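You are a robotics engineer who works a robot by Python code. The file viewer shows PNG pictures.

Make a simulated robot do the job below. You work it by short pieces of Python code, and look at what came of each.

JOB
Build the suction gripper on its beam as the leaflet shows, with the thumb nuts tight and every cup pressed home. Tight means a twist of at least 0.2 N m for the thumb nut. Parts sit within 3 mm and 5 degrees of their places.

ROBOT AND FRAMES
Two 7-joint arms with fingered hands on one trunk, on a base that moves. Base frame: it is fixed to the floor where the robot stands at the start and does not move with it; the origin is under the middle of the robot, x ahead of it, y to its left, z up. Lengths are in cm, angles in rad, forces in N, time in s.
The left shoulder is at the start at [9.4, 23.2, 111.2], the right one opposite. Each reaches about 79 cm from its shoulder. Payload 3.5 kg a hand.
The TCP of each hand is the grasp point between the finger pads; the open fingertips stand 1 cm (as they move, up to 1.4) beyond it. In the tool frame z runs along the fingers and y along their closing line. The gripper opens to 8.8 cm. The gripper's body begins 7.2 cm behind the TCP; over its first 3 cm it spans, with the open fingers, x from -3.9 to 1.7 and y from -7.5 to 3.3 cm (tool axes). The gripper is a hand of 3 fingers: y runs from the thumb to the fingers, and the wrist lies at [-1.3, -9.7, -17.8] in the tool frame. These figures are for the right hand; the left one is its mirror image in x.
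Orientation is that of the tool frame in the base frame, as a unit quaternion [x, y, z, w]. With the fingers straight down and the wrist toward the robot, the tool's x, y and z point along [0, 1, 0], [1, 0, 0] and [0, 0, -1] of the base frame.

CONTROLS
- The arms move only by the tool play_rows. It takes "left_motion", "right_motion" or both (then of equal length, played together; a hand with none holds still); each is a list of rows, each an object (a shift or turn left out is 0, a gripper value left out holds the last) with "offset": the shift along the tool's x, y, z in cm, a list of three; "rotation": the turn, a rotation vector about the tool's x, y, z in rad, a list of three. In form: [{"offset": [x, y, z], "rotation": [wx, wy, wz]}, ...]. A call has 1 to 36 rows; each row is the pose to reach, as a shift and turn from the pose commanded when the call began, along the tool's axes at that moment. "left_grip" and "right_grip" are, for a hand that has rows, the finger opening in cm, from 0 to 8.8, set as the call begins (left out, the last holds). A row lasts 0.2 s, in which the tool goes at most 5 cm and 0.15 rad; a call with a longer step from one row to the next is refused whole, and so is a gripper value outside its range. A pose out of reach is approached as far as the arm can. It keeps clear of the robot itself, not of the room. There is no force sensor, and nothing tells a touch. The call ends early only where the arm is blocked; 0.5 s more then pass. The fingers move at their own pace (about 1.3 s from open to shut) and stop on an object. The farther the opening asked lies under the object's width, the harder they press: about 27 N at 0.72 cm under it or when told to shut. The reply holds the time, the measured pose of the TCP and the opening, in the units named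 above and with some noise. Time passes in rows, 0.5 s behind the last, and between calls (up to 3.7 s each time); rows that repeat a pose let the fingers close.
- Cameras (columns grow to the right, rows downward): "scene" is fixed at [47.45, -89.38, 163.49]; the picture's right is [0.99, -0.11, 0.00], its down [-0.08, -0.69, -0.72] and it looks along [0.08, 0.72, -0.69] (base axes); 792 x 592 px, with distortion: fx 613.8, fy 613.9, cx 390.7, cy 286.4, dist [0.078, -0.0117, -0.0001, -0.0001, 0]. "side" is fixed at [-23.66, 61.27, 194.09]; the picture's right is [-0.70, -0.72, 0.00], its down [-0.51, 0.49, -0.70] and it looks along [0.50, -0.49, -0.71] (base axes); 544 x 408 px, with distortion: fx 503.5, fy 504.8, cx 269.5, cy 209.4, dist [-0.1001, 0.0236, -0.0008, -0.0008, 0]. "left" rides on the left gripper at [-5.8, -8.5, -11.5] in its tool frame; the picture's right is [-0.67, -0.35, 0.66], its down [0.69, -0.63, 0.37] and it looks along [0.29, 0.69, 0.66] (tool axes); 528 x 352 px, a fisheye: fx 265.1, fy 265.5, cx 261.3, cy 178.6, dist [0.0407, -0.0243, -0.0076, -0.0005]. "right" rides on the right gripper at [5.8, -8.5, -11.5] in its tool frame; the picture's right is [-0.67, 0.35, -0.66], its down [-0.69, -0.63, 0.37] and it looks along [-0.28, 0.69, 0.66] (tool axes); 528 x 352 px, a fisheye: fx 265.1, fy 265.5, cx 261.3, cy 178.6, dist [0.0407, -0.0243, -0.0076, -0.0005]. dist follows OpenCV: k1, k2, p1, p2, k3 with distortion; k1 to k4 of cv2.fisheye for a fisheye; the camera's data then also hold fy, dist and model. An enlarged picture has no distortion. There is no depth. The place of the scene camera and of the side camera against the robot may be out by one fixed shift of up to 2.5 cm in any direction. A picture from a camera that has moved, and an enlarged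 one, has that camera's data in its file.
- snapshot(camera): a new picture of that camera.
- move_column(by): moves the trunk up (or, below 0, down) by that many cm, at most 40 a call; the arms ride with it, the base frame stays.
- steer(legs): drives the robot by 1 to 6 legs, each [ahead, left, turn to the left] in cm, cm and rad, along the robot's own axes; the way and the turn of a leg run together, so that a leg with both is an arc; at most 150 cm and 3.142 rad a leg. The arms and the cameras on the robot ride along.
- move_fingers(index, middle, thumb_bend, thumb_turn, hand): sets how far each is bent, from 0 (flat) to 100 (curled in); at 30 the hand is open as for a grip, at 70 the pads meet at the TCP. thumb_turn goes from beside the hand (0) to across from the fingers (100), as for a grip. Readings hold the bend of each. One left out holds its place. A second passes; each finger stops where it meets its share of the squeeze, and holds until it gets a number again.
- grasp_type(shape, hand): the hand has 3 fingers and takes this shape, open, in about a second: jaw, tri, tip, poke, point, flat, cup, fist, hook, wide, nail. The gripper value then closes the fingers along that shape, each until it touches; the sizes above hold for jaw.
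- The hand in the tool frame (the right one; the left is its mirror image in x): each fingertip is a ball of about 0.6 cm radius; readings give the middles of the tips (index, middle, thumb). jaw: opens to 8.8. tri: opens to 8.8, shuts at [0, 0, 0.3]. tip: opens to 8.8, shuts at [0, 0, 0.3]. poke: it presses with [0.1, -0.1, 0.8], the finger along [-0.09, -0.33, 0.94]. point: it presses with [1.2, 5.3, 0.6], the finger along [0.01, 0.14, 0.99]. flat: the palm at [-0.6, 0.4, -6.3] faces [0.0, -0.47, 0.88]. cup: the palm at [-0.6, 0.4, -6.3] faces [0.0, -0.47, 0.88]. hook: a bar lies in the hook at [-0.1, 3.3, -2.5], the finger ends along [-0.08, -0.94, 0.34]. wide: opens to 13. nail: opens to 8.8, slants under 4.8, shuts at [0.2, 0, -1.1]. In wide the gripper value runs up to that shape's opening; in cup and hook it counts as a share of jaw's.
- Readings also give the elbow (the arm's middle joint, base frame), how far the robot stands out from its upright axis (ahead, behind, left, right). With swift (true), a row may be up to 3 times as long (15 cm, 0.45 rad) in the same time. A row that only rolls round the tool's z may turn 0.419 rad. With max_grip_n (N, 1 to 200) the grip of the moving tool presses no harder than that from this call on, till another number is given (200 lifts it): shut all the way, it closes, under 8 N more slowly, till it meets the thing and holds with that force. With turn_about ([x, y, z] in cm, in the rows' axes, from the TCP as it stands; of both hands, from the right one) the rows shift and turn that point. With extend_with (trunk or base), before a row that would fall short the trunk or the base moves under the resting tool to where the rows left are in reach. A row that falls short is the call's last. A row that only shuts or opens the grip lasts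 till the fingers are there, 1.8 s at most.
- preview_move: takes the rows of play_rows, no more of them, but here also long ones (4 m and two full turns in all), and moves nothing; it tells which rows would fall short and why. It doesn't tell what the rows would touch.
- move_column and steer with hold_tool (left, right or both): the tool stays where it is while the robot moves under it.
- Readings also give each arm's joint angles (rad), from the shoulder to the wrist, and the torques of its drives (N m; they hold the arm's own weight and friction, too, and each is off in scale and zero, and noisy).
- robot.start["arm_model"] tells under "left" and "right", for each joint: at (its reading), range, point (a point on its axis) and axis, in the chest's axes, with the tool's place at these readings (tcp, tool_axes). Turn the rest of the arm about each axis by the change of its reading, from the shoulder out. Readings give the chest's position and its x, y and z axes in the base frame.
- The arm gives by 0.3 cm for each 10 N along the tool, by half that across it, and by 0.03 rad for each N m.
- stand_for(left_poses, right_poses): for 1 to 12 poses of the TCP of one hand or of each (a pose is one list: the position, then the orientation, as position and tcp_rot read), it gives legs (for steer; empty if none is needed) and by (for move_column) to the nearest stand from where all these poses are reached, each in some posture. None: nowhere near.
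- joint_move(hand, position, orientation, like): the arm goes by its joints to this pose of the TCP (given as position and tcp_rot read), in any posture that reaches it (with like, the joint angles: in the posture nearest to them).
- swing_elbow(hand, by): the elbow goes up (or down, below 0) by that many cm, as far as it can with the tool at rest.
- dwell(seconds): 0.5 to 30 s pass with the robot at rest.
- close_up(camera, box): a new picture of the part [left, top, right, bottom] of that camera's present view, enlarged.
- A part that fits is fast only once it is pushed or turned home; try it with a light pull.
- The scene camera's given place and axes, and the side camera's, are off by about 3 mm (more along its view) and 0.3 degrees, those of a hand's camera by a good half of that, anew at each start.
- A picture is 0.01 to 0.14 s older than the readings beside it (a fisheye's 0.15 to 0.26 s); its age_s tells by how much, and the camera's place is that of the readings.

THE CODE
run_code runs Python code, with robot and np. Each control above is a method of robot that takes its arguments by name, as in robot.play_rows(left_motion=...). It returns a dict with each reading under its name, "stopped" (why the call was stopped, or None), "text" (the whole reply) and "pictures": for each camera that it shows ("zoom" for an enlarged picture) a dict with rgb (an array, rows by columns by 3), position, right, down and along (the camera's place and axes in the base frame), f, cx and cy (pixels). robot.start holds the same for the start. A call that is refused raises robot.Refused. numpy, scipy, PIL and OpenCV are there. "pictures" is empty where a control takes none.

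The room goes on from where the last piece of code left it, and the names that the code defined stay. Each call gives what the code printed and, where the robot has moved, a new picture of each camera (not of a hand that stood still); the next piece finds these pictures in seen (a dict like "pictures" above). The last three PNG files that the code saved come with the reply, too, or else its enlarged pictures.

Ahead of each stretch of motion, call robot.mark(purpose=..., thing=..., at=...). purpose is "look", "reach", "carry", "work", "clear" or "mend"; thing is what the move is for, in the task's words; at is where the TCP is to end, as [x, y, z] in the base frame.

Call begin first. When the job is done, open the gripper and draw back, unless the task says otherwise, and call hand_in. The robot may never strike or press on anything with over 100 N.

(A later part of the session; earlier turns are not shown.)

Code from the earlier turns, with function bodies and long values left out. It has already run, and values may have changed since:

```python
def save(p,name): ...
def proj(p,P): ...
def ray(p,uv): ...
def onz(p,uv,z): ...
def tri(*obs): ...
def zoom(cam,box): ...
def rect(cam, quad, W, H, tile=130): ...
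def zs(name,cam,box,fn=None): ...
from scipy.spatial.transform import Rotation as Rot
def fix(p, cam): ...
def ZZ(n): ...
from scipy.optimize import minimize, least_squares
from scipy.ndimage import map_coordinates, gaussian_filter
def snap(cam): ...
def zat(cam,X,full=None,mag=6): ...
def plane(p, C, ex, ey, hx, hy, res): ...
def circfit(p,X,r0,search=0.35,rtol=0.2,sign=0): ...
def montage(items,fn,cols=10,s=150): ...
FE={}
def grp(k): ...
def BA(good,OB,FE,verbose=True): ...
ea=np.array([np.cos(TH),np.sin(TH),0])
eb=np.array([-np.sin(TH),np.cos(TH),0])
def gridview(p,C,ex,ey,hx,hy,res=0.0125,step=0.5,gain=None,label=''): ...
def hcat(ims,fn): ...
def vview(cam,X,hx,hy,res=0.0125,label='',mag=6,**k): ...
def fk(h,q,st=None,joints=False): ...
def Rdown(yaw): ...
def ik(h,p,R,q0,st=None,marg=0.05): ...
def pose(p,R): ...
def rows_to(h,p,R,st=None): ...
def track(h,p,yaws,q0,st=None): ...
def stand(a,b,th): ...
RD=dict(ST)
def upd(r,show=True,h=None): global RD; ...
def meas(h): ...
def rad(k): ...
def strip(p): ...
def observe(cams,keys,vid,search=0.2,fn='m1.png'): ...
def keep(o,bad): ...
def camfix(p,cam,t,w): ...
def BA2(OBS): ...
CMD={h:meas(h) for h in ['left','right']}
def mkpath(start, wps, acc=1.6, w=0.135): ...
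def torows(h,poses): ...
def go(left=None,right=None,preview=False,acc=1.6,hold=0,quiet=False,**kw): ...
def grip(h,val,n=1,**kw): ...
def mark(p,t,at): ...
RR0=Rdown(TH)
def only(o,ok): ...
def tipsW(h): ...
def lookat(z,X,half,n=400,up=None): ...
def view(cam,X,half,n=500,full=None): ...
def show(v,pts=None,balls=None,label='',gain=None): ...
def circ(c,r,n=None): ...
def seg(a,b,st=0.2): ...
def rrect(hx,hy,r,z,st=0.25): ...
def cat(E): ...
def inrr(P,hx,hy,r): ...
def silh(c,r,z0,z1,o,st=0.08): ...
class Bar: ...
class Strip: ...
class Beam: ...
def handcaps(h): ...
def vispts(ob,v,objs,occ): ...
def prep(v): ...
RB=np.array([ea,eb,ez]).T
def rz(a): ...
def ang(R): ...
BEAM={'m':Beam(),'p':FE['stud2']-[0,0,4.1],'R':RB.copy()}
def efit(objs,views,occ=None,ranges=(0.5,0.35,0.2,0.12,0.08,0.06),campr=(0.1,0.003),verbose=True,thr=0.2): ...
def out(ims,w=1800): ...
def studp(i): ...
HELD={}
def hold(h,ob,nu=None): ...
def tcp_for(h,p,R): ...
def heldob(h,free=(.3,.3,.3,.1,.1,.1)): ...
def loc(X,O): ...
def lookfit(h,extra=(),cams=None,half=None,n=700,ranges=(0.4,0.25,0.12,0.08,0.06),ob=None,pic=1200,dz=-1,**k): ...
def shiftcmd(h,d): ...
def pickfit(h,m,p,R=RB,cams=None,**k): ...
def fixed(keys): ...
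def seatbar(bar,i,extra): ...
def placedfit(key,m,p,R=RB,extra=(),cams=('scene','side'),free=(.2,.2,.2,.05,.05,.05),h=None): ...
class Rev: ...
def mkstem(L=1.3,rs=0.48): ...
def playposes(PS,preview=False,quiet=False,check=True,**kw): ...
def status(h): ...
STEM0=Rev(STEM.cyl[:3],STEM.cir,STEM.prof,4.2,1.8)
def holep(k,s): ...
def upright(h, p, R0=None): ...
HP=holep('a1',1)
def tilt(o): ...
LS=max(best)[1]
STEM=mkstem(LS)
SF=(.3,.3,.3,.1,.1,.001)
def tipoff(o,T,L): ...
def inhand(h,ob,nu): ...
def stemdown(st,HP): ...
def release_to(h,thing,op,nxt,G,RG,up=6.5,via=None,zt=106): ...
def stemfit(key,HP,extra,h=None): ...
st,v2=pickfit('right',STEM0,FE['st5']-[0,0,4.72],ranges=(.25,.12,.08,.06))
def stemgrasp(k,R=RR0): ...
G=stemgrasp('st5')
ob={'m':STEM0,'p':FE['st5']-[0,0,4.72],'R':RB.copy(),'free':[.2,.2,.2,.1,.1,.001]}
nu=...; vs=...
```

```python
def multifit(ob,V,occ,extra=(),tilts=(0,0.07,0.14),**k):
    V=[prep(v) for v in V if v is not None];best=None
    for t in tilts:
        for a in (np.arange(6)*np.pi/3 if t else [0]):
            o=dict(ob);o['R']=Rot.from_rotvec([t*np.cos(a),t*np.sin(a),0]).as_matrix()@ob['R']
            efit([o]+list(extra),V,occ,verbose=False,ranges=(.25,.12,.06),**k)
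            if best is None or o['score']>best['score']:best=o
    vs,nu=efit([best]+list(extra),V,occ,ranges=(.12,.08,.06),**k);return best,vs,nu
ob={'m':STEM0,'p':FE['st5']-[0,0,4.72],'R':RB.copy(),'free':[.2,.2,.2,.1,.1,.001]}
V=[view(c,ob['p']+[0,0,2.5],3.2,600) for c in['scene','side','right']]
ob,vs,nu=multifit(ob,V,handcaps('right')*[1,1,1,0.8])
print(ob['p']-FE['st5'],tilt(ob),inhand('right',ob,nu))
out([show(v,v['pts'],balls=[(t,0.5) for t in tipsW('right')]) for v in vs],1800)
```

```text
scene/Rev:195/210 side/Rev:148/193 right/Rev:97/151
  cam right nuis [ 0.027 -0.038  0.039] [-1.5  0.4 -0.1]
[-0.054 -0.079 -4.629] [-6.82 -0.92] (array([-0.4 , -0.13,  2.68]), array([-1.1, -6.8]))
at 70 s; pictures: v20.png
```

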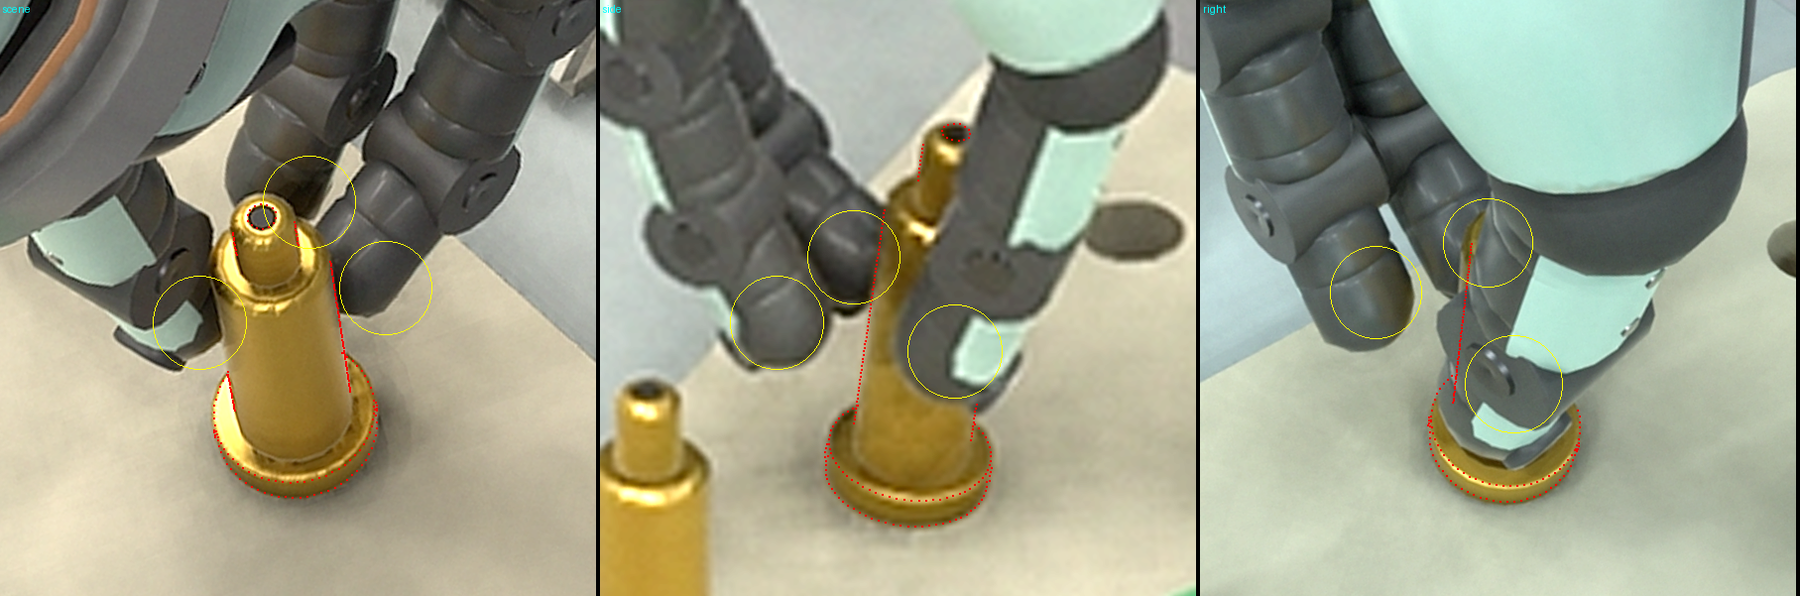

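```python
grip('right',2.0)
NUT=Rev([(1.29,.5,1.55)],[(.42,1.65),(1.27,1.65),(1.27,.42)],[(0.03,.9),(.42,.9),(.43,1.27),(1.62,1.27)],3.0,1.0)
GRN=Rev([(.84,.1,1.5)],[(.18,2.13),(2.0,2.52),(.83,0.02)],[(0.03,.84),(1.6,.84),(2.4,2.0),(2.41,0)],3.4,1.4)
RED=Rev([(.84,.1,.9)],[(.735,2.4),(1.38,2.4),(.83,0.02)],[(0.03,.84),(.9,.84),(1.3,1.38),(1.6,1.15),(1.9,1.38),(2.15,1.2),(2.37,1.38)],3.0,1.3)
ZT=FE['st1'][2]-4.73
TRAY={k:{'m':{'s':STEM0,'n':NUT,'g':GRN,'r':RED}[k[0]],'p':np.r_[FE[k][:2],ZT],'R':RB.copy()} for k in ['st1','st2','st3','st4','n1','n2','n3','g1','g2','g3','g4','r1','r2']}
print(ZT,FE['n1'][2]-ZT,FE['g1'][2]-ZT,FE['r1'][2]-ZT)
def handpose(h,objs,pic=0,maxd=30,nmax=6):
    full=snap(h);occ=handcaps(h);c=[]
    for o in objs:
        X=o['p']+o['R']@o['m'].c;uv=proj(full,X)[0];D=np.linalg.norm(X-full['position'])
        if 25<uv[0]<503 and 25<uv[1]<327 and D<maxd:c.append((D,X,o))
    c.sort(key=lambda t:t[0]);V=[view(h,X,min(o['m'].size,8),400,full) for D,X,o in c[:nmax]]
    vs,nu=efit([dict(o,free=None) for D,X,o in c[:nmax]],V,occ,ranges=(.3,.3,.2,.12,.08,.06),campr=(.2,.003),verbose=bool(pic))
    if pic:out([show(v,v['pts']) for v in vs],pic)
    p,R=meas(h);n=nu[h];return p+n[:3],Rot.from_rotvec(n[3:]).as_matrix()@R
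pH,RH=handpose('right',list(TRAY.values()),pic=1600,maxd=35)
T=pH+np.array(RD['right_fingertips'])@RH.T
Vt=[view(c,pH-[0,0,.3],2.6,600) for c in['scene','side','right']]
out([show(v,balls=[(t,0.5) for t in (T if v['cam']!='right' else tipsW('right'))]) for v in Vt],1812)
```

```text
right t 71.6 pos [ 72.63 -46.66  90.15] err [-0.04  0.23 -0.15] [-3. -0.  2.] open 1.57 q [ 1.    1.27 -0.6   1.48  1.59 -1.26  0.62] tips [[0.49, 1.59, 0.43], [-0.92, 1.61, 0.39], [0.01, -1.74, 0.24]]
87.43601071729177 1.6287606515711417 2.130041902719057 2.3759424695743547
right/Rev:157/157 right/Rev:227/248 right/Rev:126/224 right/Rev:13/13 right/Rev:24/27 right/Rev:75/129 right/Rev:231/249 right/Rev:96/110 right/Rev:7/24 right/Rev:58/66 right/Rev:216/250
  cam right nuis [-0.071 -0.03   0.239] [-2.5  3.1 -1.3]
at 72 s; pictures: scene, right, side, v21.png, v22.png
```

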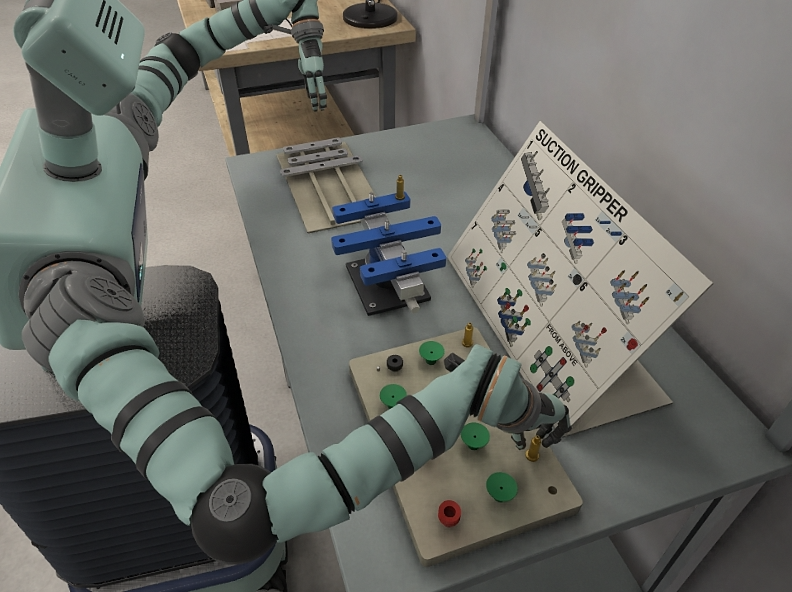

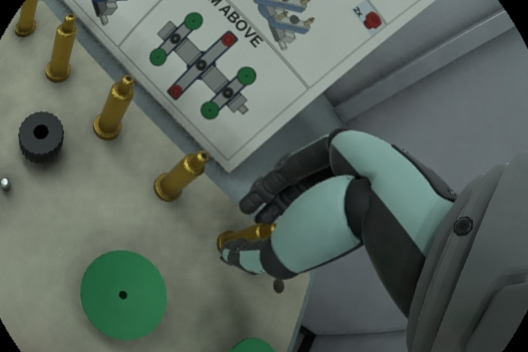

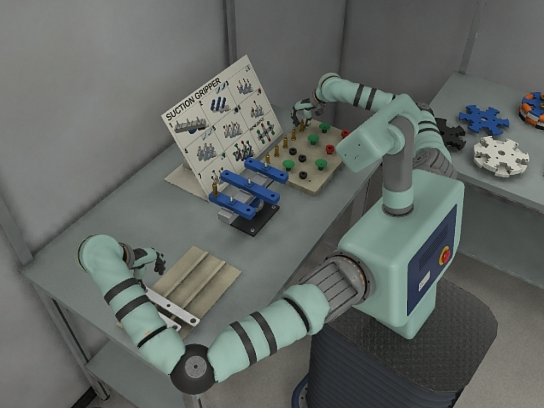

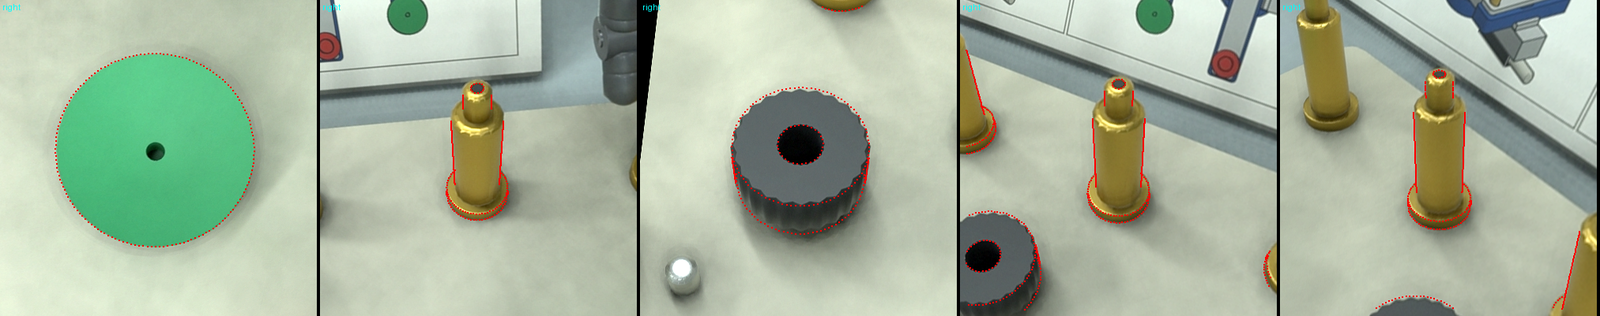

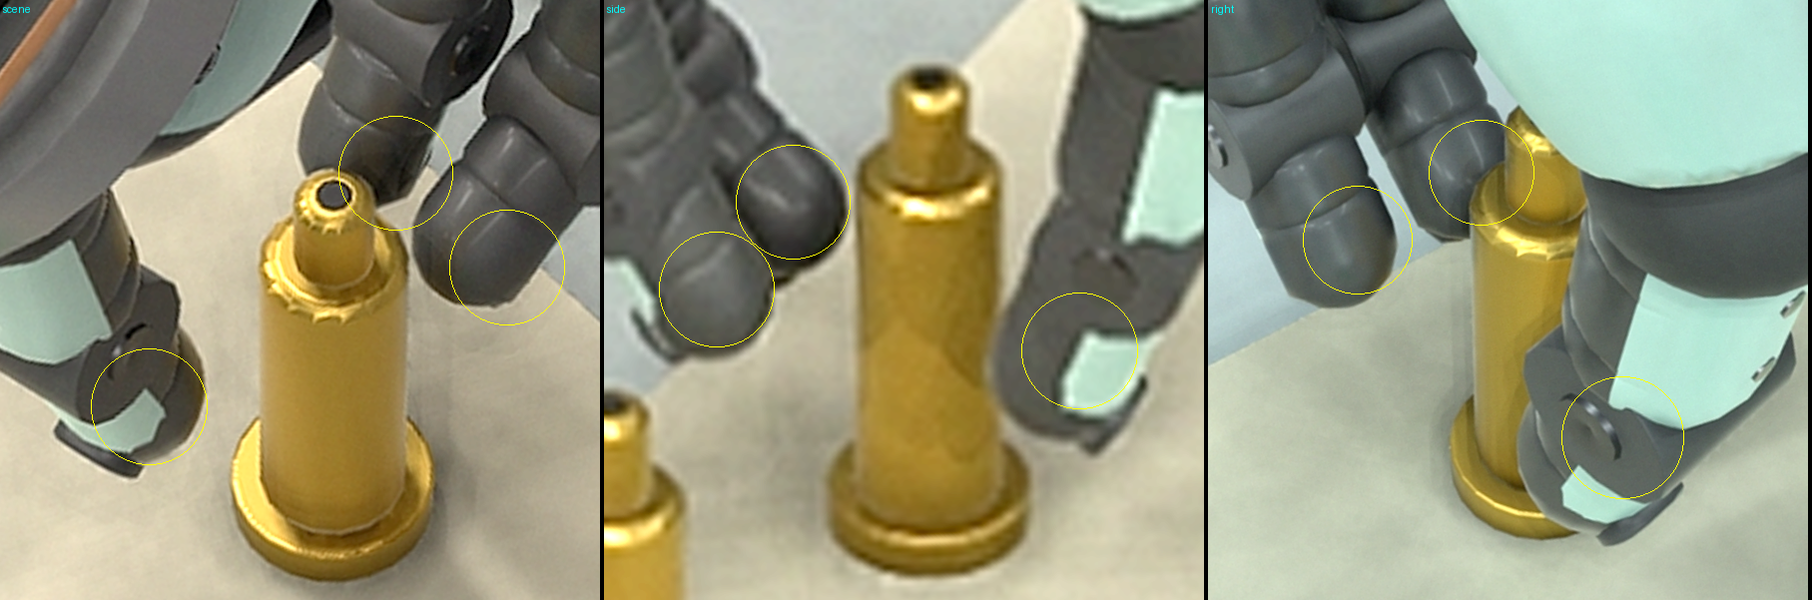

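```python
TOFF={'right':np.array([0.27,-0.08,-0.05]),'left':np.zeros(3)}
def truetcp(h,objs,**k):
    p,R=handpose(h,objs,**k);return p+R@TOFF[h],R
def stemgrasp(k,R=RR0):return np.r_[FE[k][:2],90.4]-R@np.array([-0.08,0.0,0])
pt=pH+RH@TOFF['right'];G=stemgrasp('st5');print(pt,G)
d=(G-pt);CMD['right']=(pt,RR0)
go(right=[(pt+0.7*d,RR0,0.3)],acc=0.5,hold=1)
pt,Rt=truetcp('right',list(TRAY.values()),maxd=35);print('stem in hand',Rt.T@(FE['st5']-pt))
out([show(view(c,pt-[0,0,.3],2.6,400)) for c in['scene','side','right']],900)
```

```text
[ 72.421 -46.444  90.439] [ 72.683 -46.957  90.4  ]
right t 72.3 pos [ 72.89 -46.89  90.27] err [ 0.29 -0.09 -0.14] [-3. -0.  2.] open 1.57 q [ 1.    1.27 -0.6   1.46  1.6  -1.26  0.6 ] tips [[0.49, 1.59, 0.43], [-0.92, 1.61, 0.39], [0.01, -1.74, 0.24]]
stem in hand [-0.583 -0.06  -1.622]
at 72 s; pictures: scene, right, side, v23.png
```

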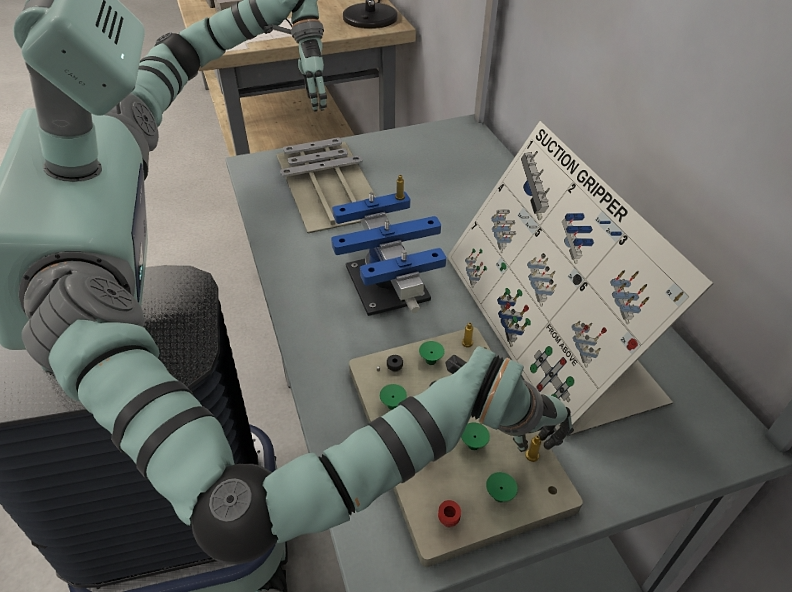

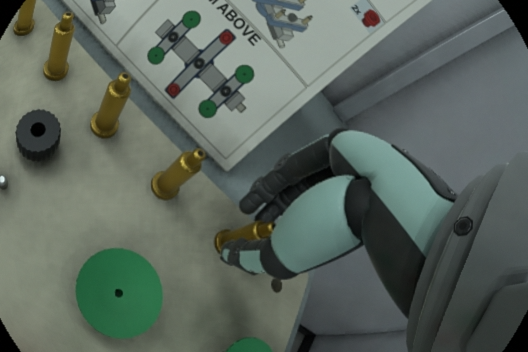

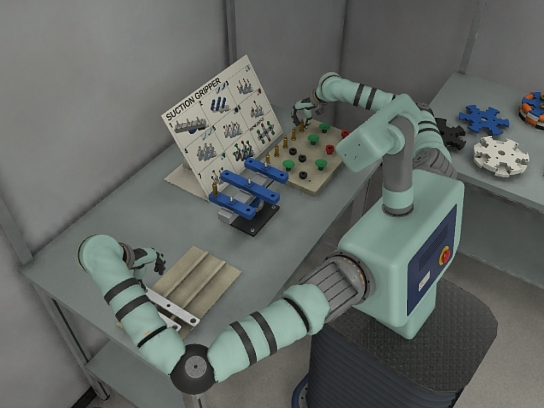

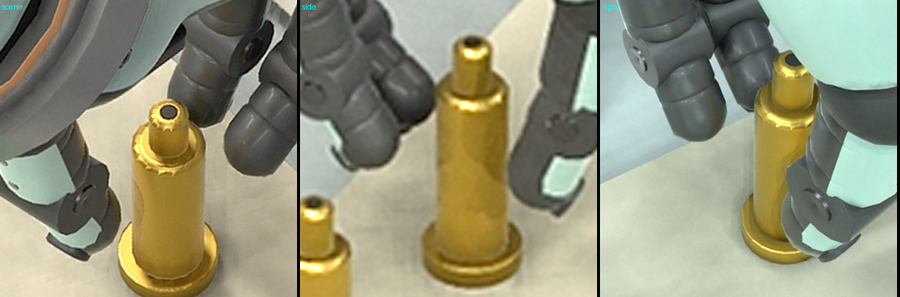

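```python
pt,Rt=truetcp('right',list(TRAY.values()),maxd=35,pic=1600);print('stem in hand',Rt.T@(FE['st5']-pt))
T=pt+np.array(RD['right_fingertips'])@Rt.T
out([show(view(c,pt-[0,0,.3],2.6,600),balls=[(t,0.5) for t in T]) for c in['scene','side']],1204)
```

```text
right/Rev:157/157 right/Rev:229/248 right/Rev:17/23 right/Rev:126/225 right/Rev:30/32 right/Rev:6/6 right/Rev:80/136 right/Rev:230/248 right/Rev:104/120 right/Rev:9/21 right/Rev:54/58 right/Rev:220/250
  cam right nuis [-0.13   0.18   0.222] [-4.1  4.1 -0.7]
stem in hand [-0.583 -0.06  -1.622]
at 72 s; pictures: v24.png, v25.png
```

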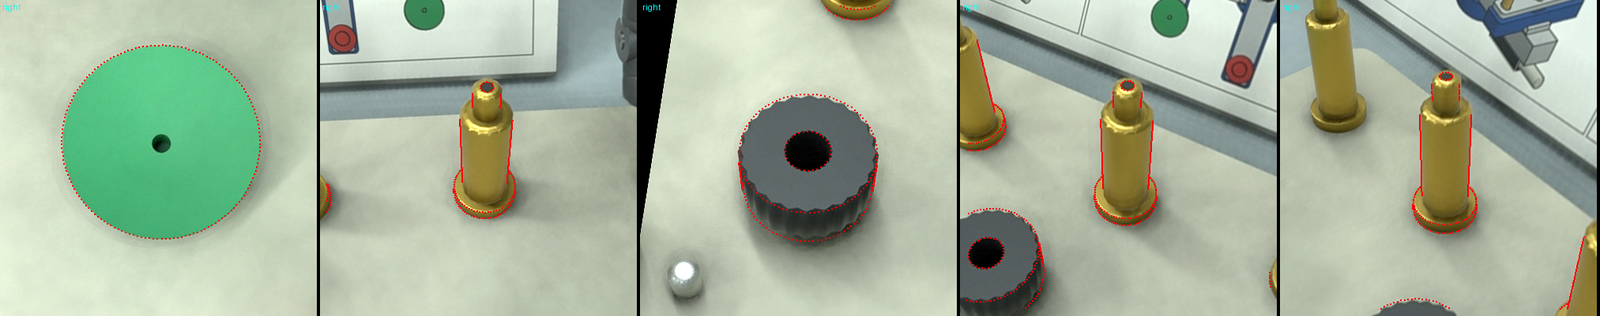

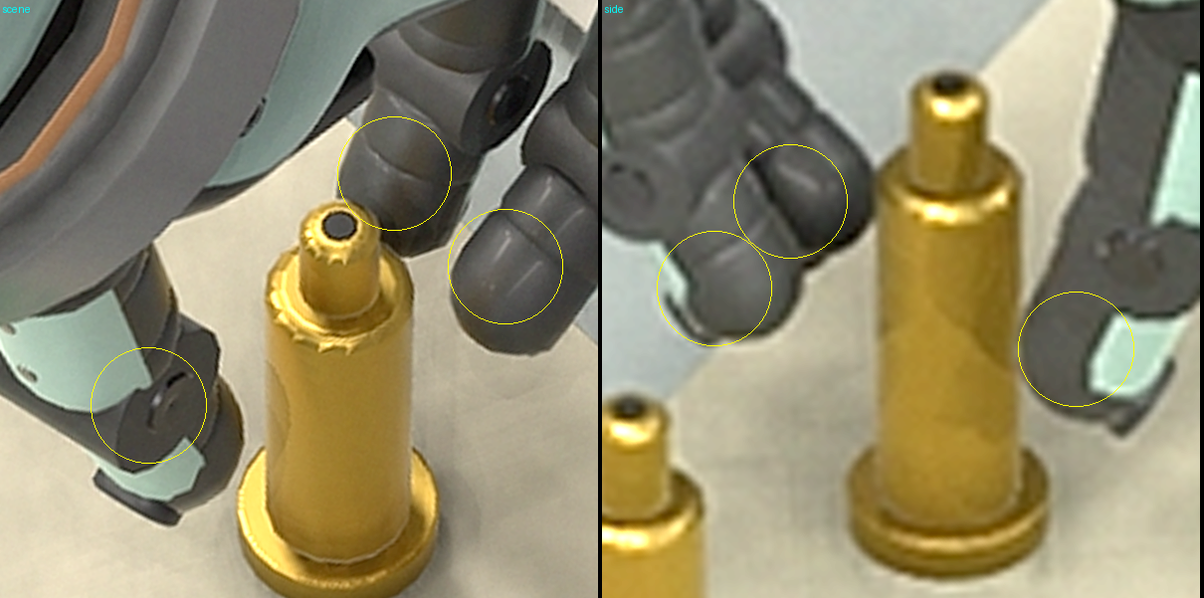

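```python
upd(robot.dwell(seconds=0.5));status('right')
pt,Rt=truetcp('right',list(TRAY.values()),maxd=35);print('stem in hand',Rt.T@(FE['st5']-pt),pt-meas('right')[0])
d=G-pt;CMD['right']=(pt,RR0);d[2]=0
if np.linalg.norm(d)>0.12:go(right=[(pt+d,RR0,0.3)],acc=0.5)
r=upd(robot.move_fingers(index=67,middle=68,thumb_bend=68,hand='right'));status('right');print(RD['right_bend'])
def gripfit(k,m=None):
    ob={'m':m or STEM0,'p':np.r_[FE[k][:2],ZT],'R':RB.copy(),'free':[.2,.2,.2,.1,.1,.001]}
    V=[view(c,ob['p']+ob['m'].c+[0,0,.5],3.4,500) for c in['scene','side','right']]
    ob,vs,nu=multifit(ob,V,handcaps('right')*[1,1,1,0.85],tilts=(0,0.08),campr=(.2,.003))
    print(k,loc(ob['p'],np.r_[FE[k][:2],ZT]),tilt(ob));hold('right',ob);return ob,vs
st,vs=gripfit('st5');out([show(v,v['pts']) for v in vs],1400)
```

```text
right t 72.8 pos [ 72.89 -46.89  90.27] err [ 0.29 -0.09 -0.14] [-3. -0.  2.] open 1.57 q [ 1.    1.27 -0.6   1.46  1.6  -1.26  0.6 ] tips [[0.49, 1.59, 0.43], [-0.92, 1.61, 0.39], [0.01, -1.74, 0.24]]
stem in hand [-0.463 -0.082 -1.611] [-0.219  0.314  0.282]
right t 73.5 pos [ 72.74 -47.31  90.11] err [ 0.06 -0.35 -0.44] [-3. -0.  2.] open 1.57 q [ 1.    1.27 -0.6   1.45  1.61 -1.25  0.59] tips [[0.49, 1.59, 0.43], [-0.92, 1.61, 0.39], [0.01, -1.74, 0.24]]
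right t 74.8 pos [ 72.94 -47.37  90.21] err [ 0.26 -0.41 -0.34] [-3. -0.  2.] open 0.55 q [ 1.    1.27 -0.6   1.45  1.61 -1.25  0.59] tips [[0.54, 0.97, 0.33], [-0.96, 0.89, 0.28], [-0.14, -0.79, 0.27]]
[65.0, 67.0, 69.0, 100.0]
scene/Rev:148/184 side/Rev:158/207 right/Rev:132/195
  cam right nuis [-0.092  0.026  0.119] [ 0.6 -0.1  0. ]
st5 [ 0.103 -0.112  0.035] [-1.05  0.52]
at 75 s; pictures: scene, right, side, v26.png
```

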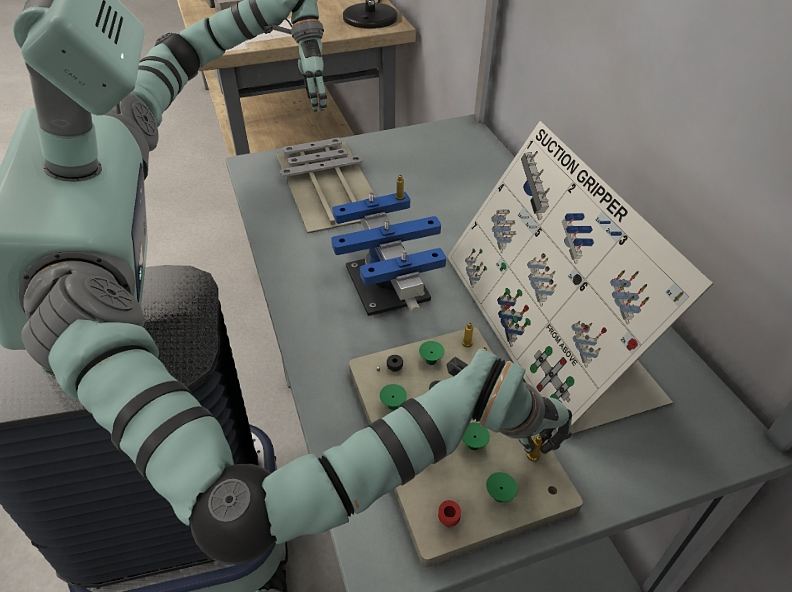

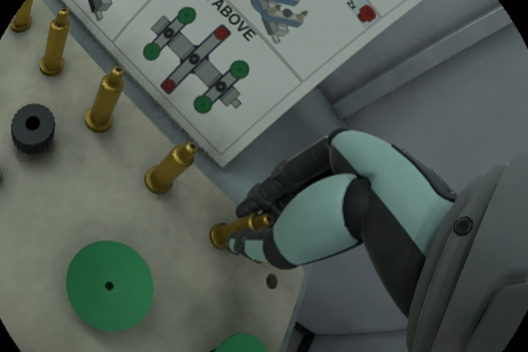

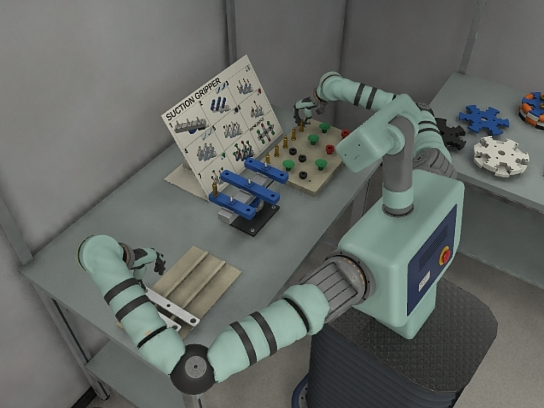

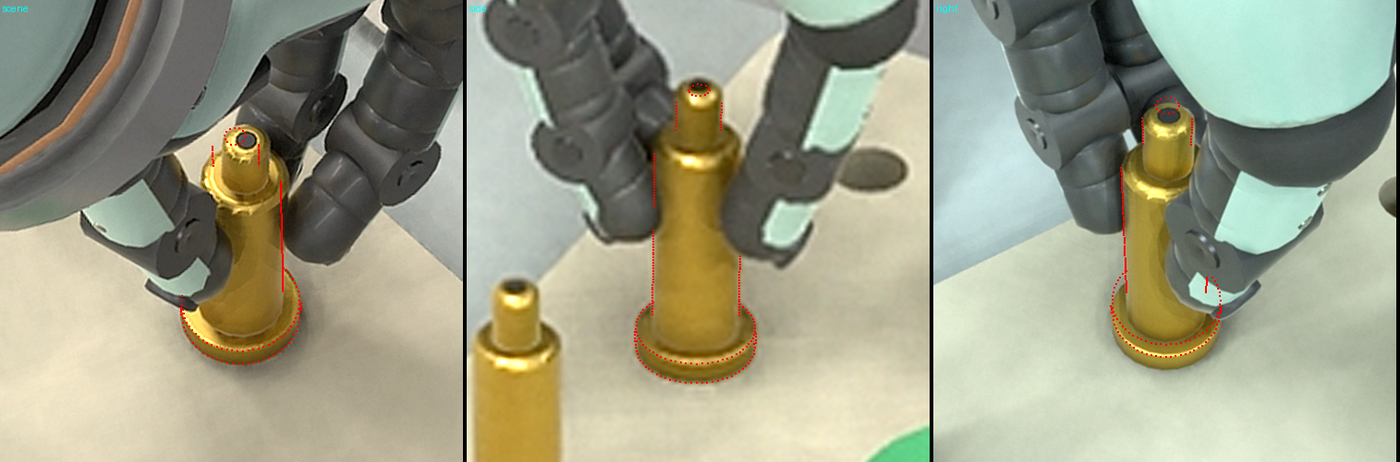

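```python
def stemcarry(HP,Rn=None):
    HELD['right']=(STEM,)+HELD['right'][1:]
    p0,R0=CMD['right'];pT,RT=upright('right',HP+[0,0,LS+0.7],Rn)
    mark('carry','brass stem',pT-[0,0,LS+0.7])
    go(right=[(p0+[0,0,1.9],R0,0.8),(np.r_[p0[:2],107],R0,4,7),(np.r_[pT[:2],108],RT,4.6,3),(pT+[0,0,1.2],RT,2),(pT,RT,0.8)],acc=1.3,hold=2)
def stemlook(HP,extra,cams=('scene','side','right'),multi=True,pic=1200):
    ob=heldob('right',SF);V=[view(c,ob['p']+[0,0,0.8],4.5,600) for c in cams]
    ob,vs,nu=multifit(ob,V,handcaps('right')*[1,1,1,0.9],extra=[BEAM]+extra,tilts=(0,0.08) if multi else (0,),campr=(.2,.004))
    if pic:out([show(v,v['pts']) for v in vs],pic)
    e=tipoff(ob,HP,LS);print('tip off',e,'tilt',tilt(ob),'score',round(ob['score']));return ob,e
HP=holep('a1',-1);stemcarry(HP)
st,e=stemlook(HP,fixed(['a1','a2']))
```

```text
right t 80.8 pos [ 49.37  -1.46 102.36] err [ 0.02 -0.53 -0.46] [-1.  0.  4.] open 0.55 q [ 2.01  0.52 -1.22  1.88  1.89 -2.    2.32] tips [[0.48, 0.85, 0.31], [-0.97, 0.81, 0.14], [-0.16, -1.0, 0.2]]
scene/Rev:12/238 scene/Beam:3/11 scene/Bar:28/130 side/Rev:91/239 side/Beam:34/44 side/Bar:133/164 side/Bar:33/40 right/Rev:79/196 right/Beam:55/74 right/Bar:208/250 right/Bar:16/17
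  cam right nuis [0.001 0.112 0.026] [ 1.1  1.5 -1.2]
tip off [ 0.153 -0.214  0.663] tilt [-3.06  0.54] score 174
at 81 s; pictures: scene, right, side, v27.png
```

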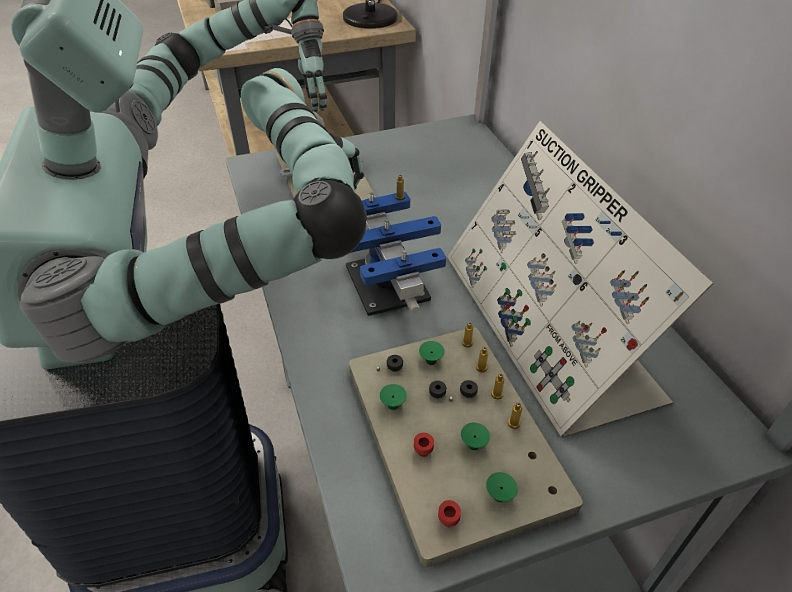

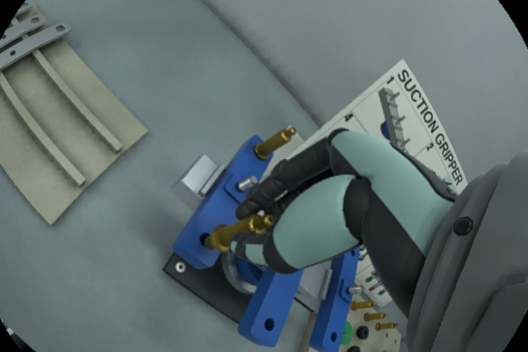

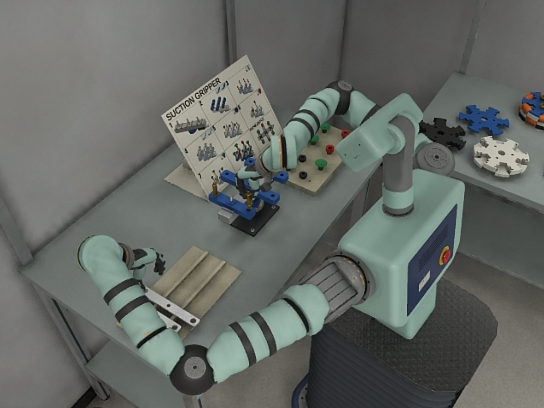

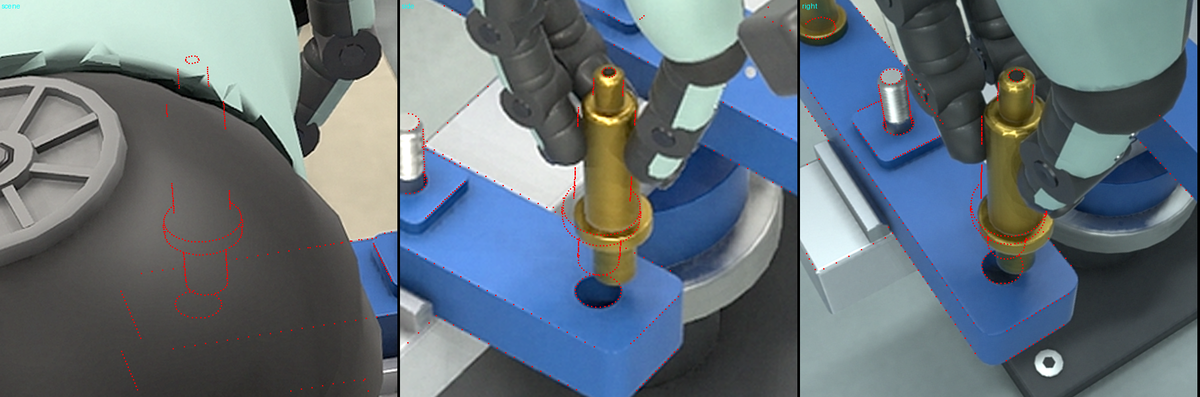

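```python
def cmask(rgb,name):
    f=rgb.astype(np.float32);f=np.stack([gaussian_filter(f[...,i],1.0) for i in range(3)],-1)+3;s=f.sum(-1);r,g,b=[f[...,i]/s for i in range(3)]
    if name=='brass':x=np.minimum((r-b-0.13)/0.05,(g-b-0.08)/0.04)
    elif name=='green':x=(g-np.maximum(r,b)-0.08)/0.04
    elif name=='red':x=(r-g-0.17)/0.06
    elif name=='dark':x=(200-s)/30
    return np.clip(0.5+0.5*x,0,1)
def solidpts(m,n=500):
    if not hasattr(m,'sp'):
        rs=np.random.RandomState(0);z=rs.uniform(m.prof[0,0],m.prof[-1,0],n);r=np.interp(z,m.prof[:,0],m.prof[:,1]);t=rs.uniform(0,2*np.pi,n)
        m.sp=np.c_[r*np.cos(t),r*np.sin(t),z]*[.93,.93,1]
    return m.sp
def colorinit(ob,V,name,occ=None,rng=0.7,tl=0.15,ground=None):
    # moves ob so that its surface points fall on pixels of its colour
    S=solidpts(ob['m']);c=ob['m'].c;p0,R0=ob['p'].copy(),ob['R'].copy();Ms=[]
    for v in V:
        m=cmask(v['rgb'],name);ppc=v['f']/np.linalg.norm(p0-v['position'])
        dark=cmask(v['rgb'],'dark')*(1-m)
        Ms.append([gaussian_filter(m+0.45*dark,s*ppc) for s in(0.2,0.05)])
    def pose(x):
        R=Rot.from_rotvec([x[3]*.2,x[4]*.2,0]).as_matrix()@R0;return p0+R0@c+x[:3]-R@c,R
    def cost(x,l):
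        p,R=pose(x);P=S@R.T+p;t=0
        for v,M in zip(V,Ms):u=proj(v,P);t+=map_coordinates(M[l],[u[:,1],u[:,0]],order=1,mode='nearest').mean()
        return -t+0.01*(x[:2]@x[:2]/rng**2+x[2]**2/0.3**2+x[3:]@x[3:]*.04/tl**2)
    x=np.zeros(5)
    for l in(0,1):x=minimize(cost,x,args=(l,),method='Powell',options=dict(xtol=1e-2,ftol=1e-4)).x
    ob['p'],ob['R']=pose(x);return ob
def stemlook(HP,extra,cams=('scene','side','right','left'),pic=1400):
    ob=heldob('right',SF);V=[view(c,ob['p']+[0,0,0.8],4.5,600) for c in cams]
    V=[v for v in V if v is not None and cmask(v['rgb'][150:450,200:400],'brass').mean()>0.06]
    colorinit(ob,V,'brass')
    ob,vs,nu=multifit(ob,V,handcaps('right')*[1,1,1,0.9],extra=[BEAM]+extra,tilts=(0,0.04),campr=(.2,.004))
    if pic:out([show(v,v['pts']) for v in vs],pic)
    e=tipoff(ob,HP,LS);print('tip off',e,'tilt',tilt(ob),'score',round(ob['score']),'sd',ob['sd'][:3]);return ob,e
ARMS=fixed(['a1','a2','a3'])
st,e=stemlook(HP,ARMS+fixed(['t1f']),pic=1800)
```

```text
side/Rev:195/244 side/Beam:35/46 side/Bar:136/159 side/Bar:34/40 right/Rev:178/222 right/Beam:49/74 right/Bar:198/218 right/Bar:16/17 right/Rev:62/66 left/Rev:218/266 left/Beam:62/93 left/Bar:106/108 left/Bar:179/189 left/Bar:102/154
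  cam left nuis [-0.2   -0.003  0.057] [ 2.3 -0.9  2.8]
  cam right nuis [-0.011  0.103  0.051] [ 2.9  1.7 -1. ]
tip off [-0.308 -0.206  0.59 ] tilt [ 1.82 -0.22] score 587 sd [0.007 0.007 0.007]
at 81 s; pictures: v28.png
```

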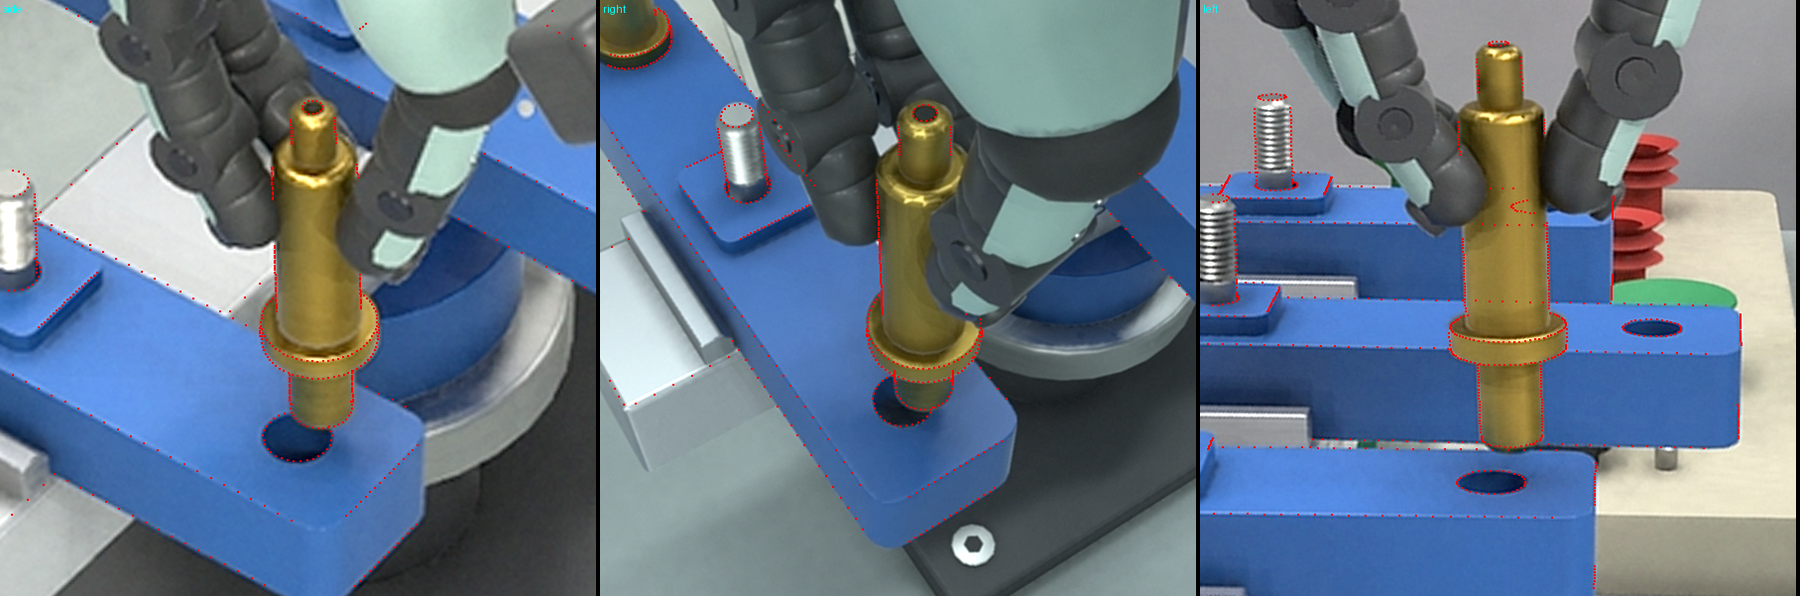

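```python
def steminsert(st,e,HP,extra,maxit=3):
    for it in range(maxit):
        if np.hypot(*e[:2])<(0.13 if it else 0.1) and np.hypot(*tilt(st))<2.5:break
        hold('right',st);pT,RT=upright('right',HP+[0,0,LS+0.2])
        go(right=[(pT,RT,0.3)],acc=0.6,hold=2,quiet=True)
        st,e=stemlook(HP,extra,pic=0)
    else:
        if np.hypot(*e[:2])>0.15:stemlook(HP,extra);raise RuntimeError('not aligned')
    hold('right',st);pT,RT=upright('right',HP+[0,0,LS+0.12])
    go(right=[(pT,RT,0.3,0.05),(pT-[0,0,0.75],RT,0.35)],acc=0.8,hold=1,quiet=True)
    st,e=stemlook(HP,extra,pic=1000)
    if e[2]>-0.35 or np.hypot(*tilt(st))>4:raise RuntimeError('caught on the rim')
    stemdown(st,HP);return st
st=steminsert(st,e,HP,ARMS+fixed(['t1f']))
```

```text
side/Rev:171/239 side/Beam:31/42 side/Bar:138/156 side/Bar:26/28 right/Rev:178/212 right/Beam:43/70 right/Bar:176/193 right/Bar:22/25 right/Rev:51/58 left/Rev:225/264 left/Beam:62/93 left/Bar:106/108 left/Bar:179/187 left/Bar:95/122
  cam left nuis [-0.174 -0.062  0.038] [ 1.9 -0.   2.9]
  cam right nuis [-0.024 -0.034  0.174] [ 1.2 -1.1 -1.4]
tip off [ 0.027 -0.003  0.264] tilt [ 0.51 -0.51] score 571 sd [0.007 0.007 0.007]
side/Rev:129/192 side/Beam:33/41 side/Bar:142/152 side/Bar:9/18 right/Rev:144/166 right/Beam:31/49 right/Bar:133/166 right/Bar:17/19 right/Rev:29/29 left/Rev:195/218 left/Beam:53/79 left/Bar:118/123 left/Bar:171/177 left/Bar:77/109
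  cam left nuis [-0.154 -0.017  0.035] [ 1.9 -0.5  3.5]
  cam right nuis [-0.136 -0.007  0.158] [6.2 0.7 3. ]
tip off [ 0.01  -0.065 -0.755] tilt [-0.5   0.37] score 466 sd [0.007 0.007 0.007]
at 84 s; pictures: scene, right, side, v29.png
```

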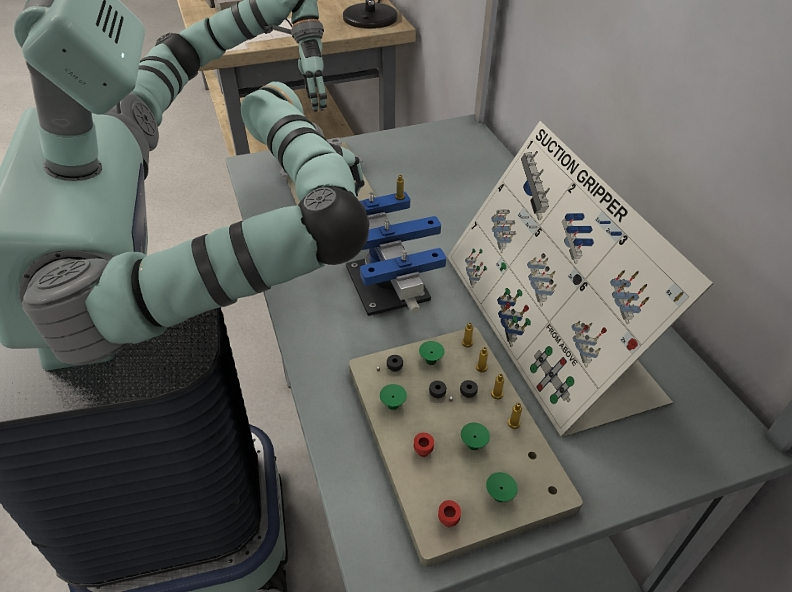

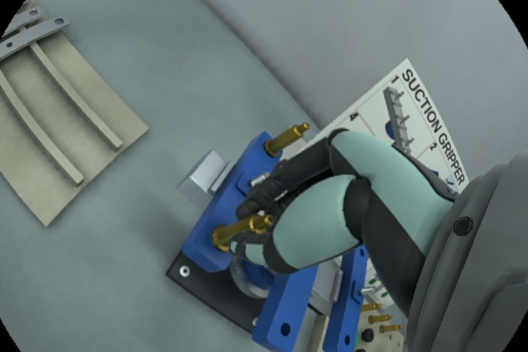

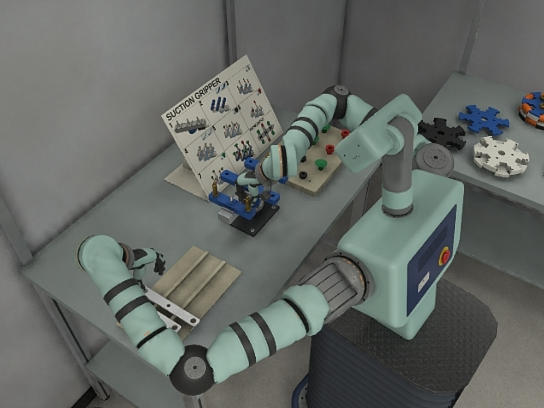

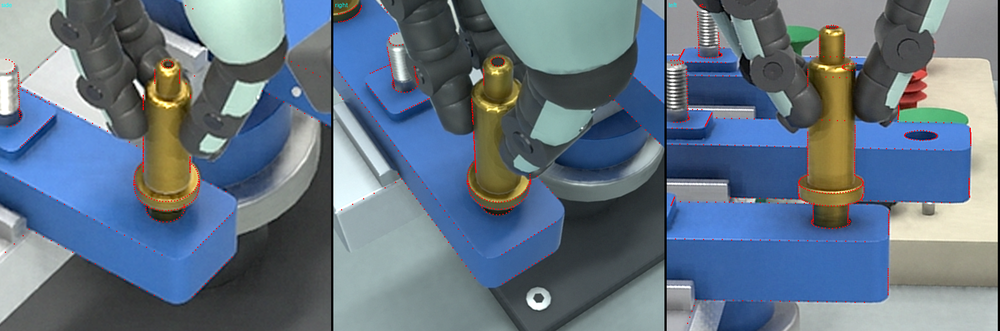

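```python
def release_to(h,thing,op,nxt,G,RG,up=6.5,zt=106,hold=2,op2=None):
    p0,R0=CMD[h];mark('clear',thing,p0);grip(h,op,quiet=True)
    mark('reach',nxt,G);kw={h+'_grip':op2} if op2 else {}
    go(**{h:[(np.r_[p0[:2],max(zt,p0[2]+up)],R0,3,3),(np.r_[G[:2],zt-2],RG,4.6,7),(G+[0,0,3.5],RG,3),(G,RG,1.1)]},hold=hold,acc=1.4,**kw)
def stempick(k):
    G=stemgrasp(k);objs=list(TRAY.values())
    pt,Rt=truetcp('right',objs,maxd=35);s=Rt.T@(FE[k]-pt);print('stem in hand',s,'true-cmd',pt-CMD['right'][0])
    CMD['right']=(pt,RR0)
    if not(-0.28<s[0]<0.17) or abs(s[1])>0.35:
        d=G-pt;d[2]=0;go(right=[(pt+0.85*d,RR0,0.3)],acc=0.5,quiet=True);print('corrected')
    upd(robot.move_fingers(index=67,middle=68,thumb_bend=68,hand='right'));print(RD['right_bend'],RD['right_fingertips'])
    TRAY.pop(k,None);ob={'m':STEM0,'p':np.r_[FE[k][:2],ZT],'R':RB.copy(),'free':[.2,.2,.2,.1,.1,.001]}
    V=[view(c,ob['p']+[0,0,2.3],3.6,500) for c in['scene','side','right']]
    colorinit(ob,V,'brass',rng=0.2)
    ob,vs,nu=multifit(ob,V,handcaps('right')*[1,1,1,0.85],tilts=(0,0.05),campr=(.2,.003))
    print(k,loc(ob['p'],np.r_[FE[k][:2],ZT]),tilt(ob));hold('right',ob);out([show(v,v['pts']) for v in vs],900);return ob
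HP0=HP
release_to('right','brass stem',2.8,'brass stem',stemgrasp('st4')+0.15*eb,RR0)
stemfit('t1n',HP0,ARMS)
st=stempick('st4')
```

```text
right t 90.5 pos [ 71.55 -41.9   90.12] err [ 0.09 -0.35 -0.28] [-5. -3. -2.] open 2.48 q [ 1.02  1.24 -0.66  1.6   1.51 -1.28  0.8 ] tips [[0.55, 1.88, 0.49], [-0.89, 2.02, 0.45], [-0.01, -2.1, 0.28]]
scene/Rev:233/251 scene/Beam:11/13 scene/Bar:92/95 side/Rev:222/252 side/Beam:31/40 side/Bar:124/130 side/Bar:30/33
t1n [ 0.042  0.005 -0.001] [-0.   -0.44]
stem in hand [-0.139  0.027 -1.808] true-cmd [-0.005 -0.107 -0.043]
[66.0, 67.0, 68.0, 100.0] [[0.48, 1.01, 0.44], [-0.92, 0.95, 0.4], [0.01, -1.01, 0.3]]
scene/Rev:158/189 side/Rev:172/210 right/Rev:144/181
  cam right nuis [ 0.091 -0.001  0.003] [-0.6  0.9 -0. ]
st4 [-0.077 -0.013  0.009] [-0.11  0.08]
at 92 s; pictures: scene, right, side, v30.png
```

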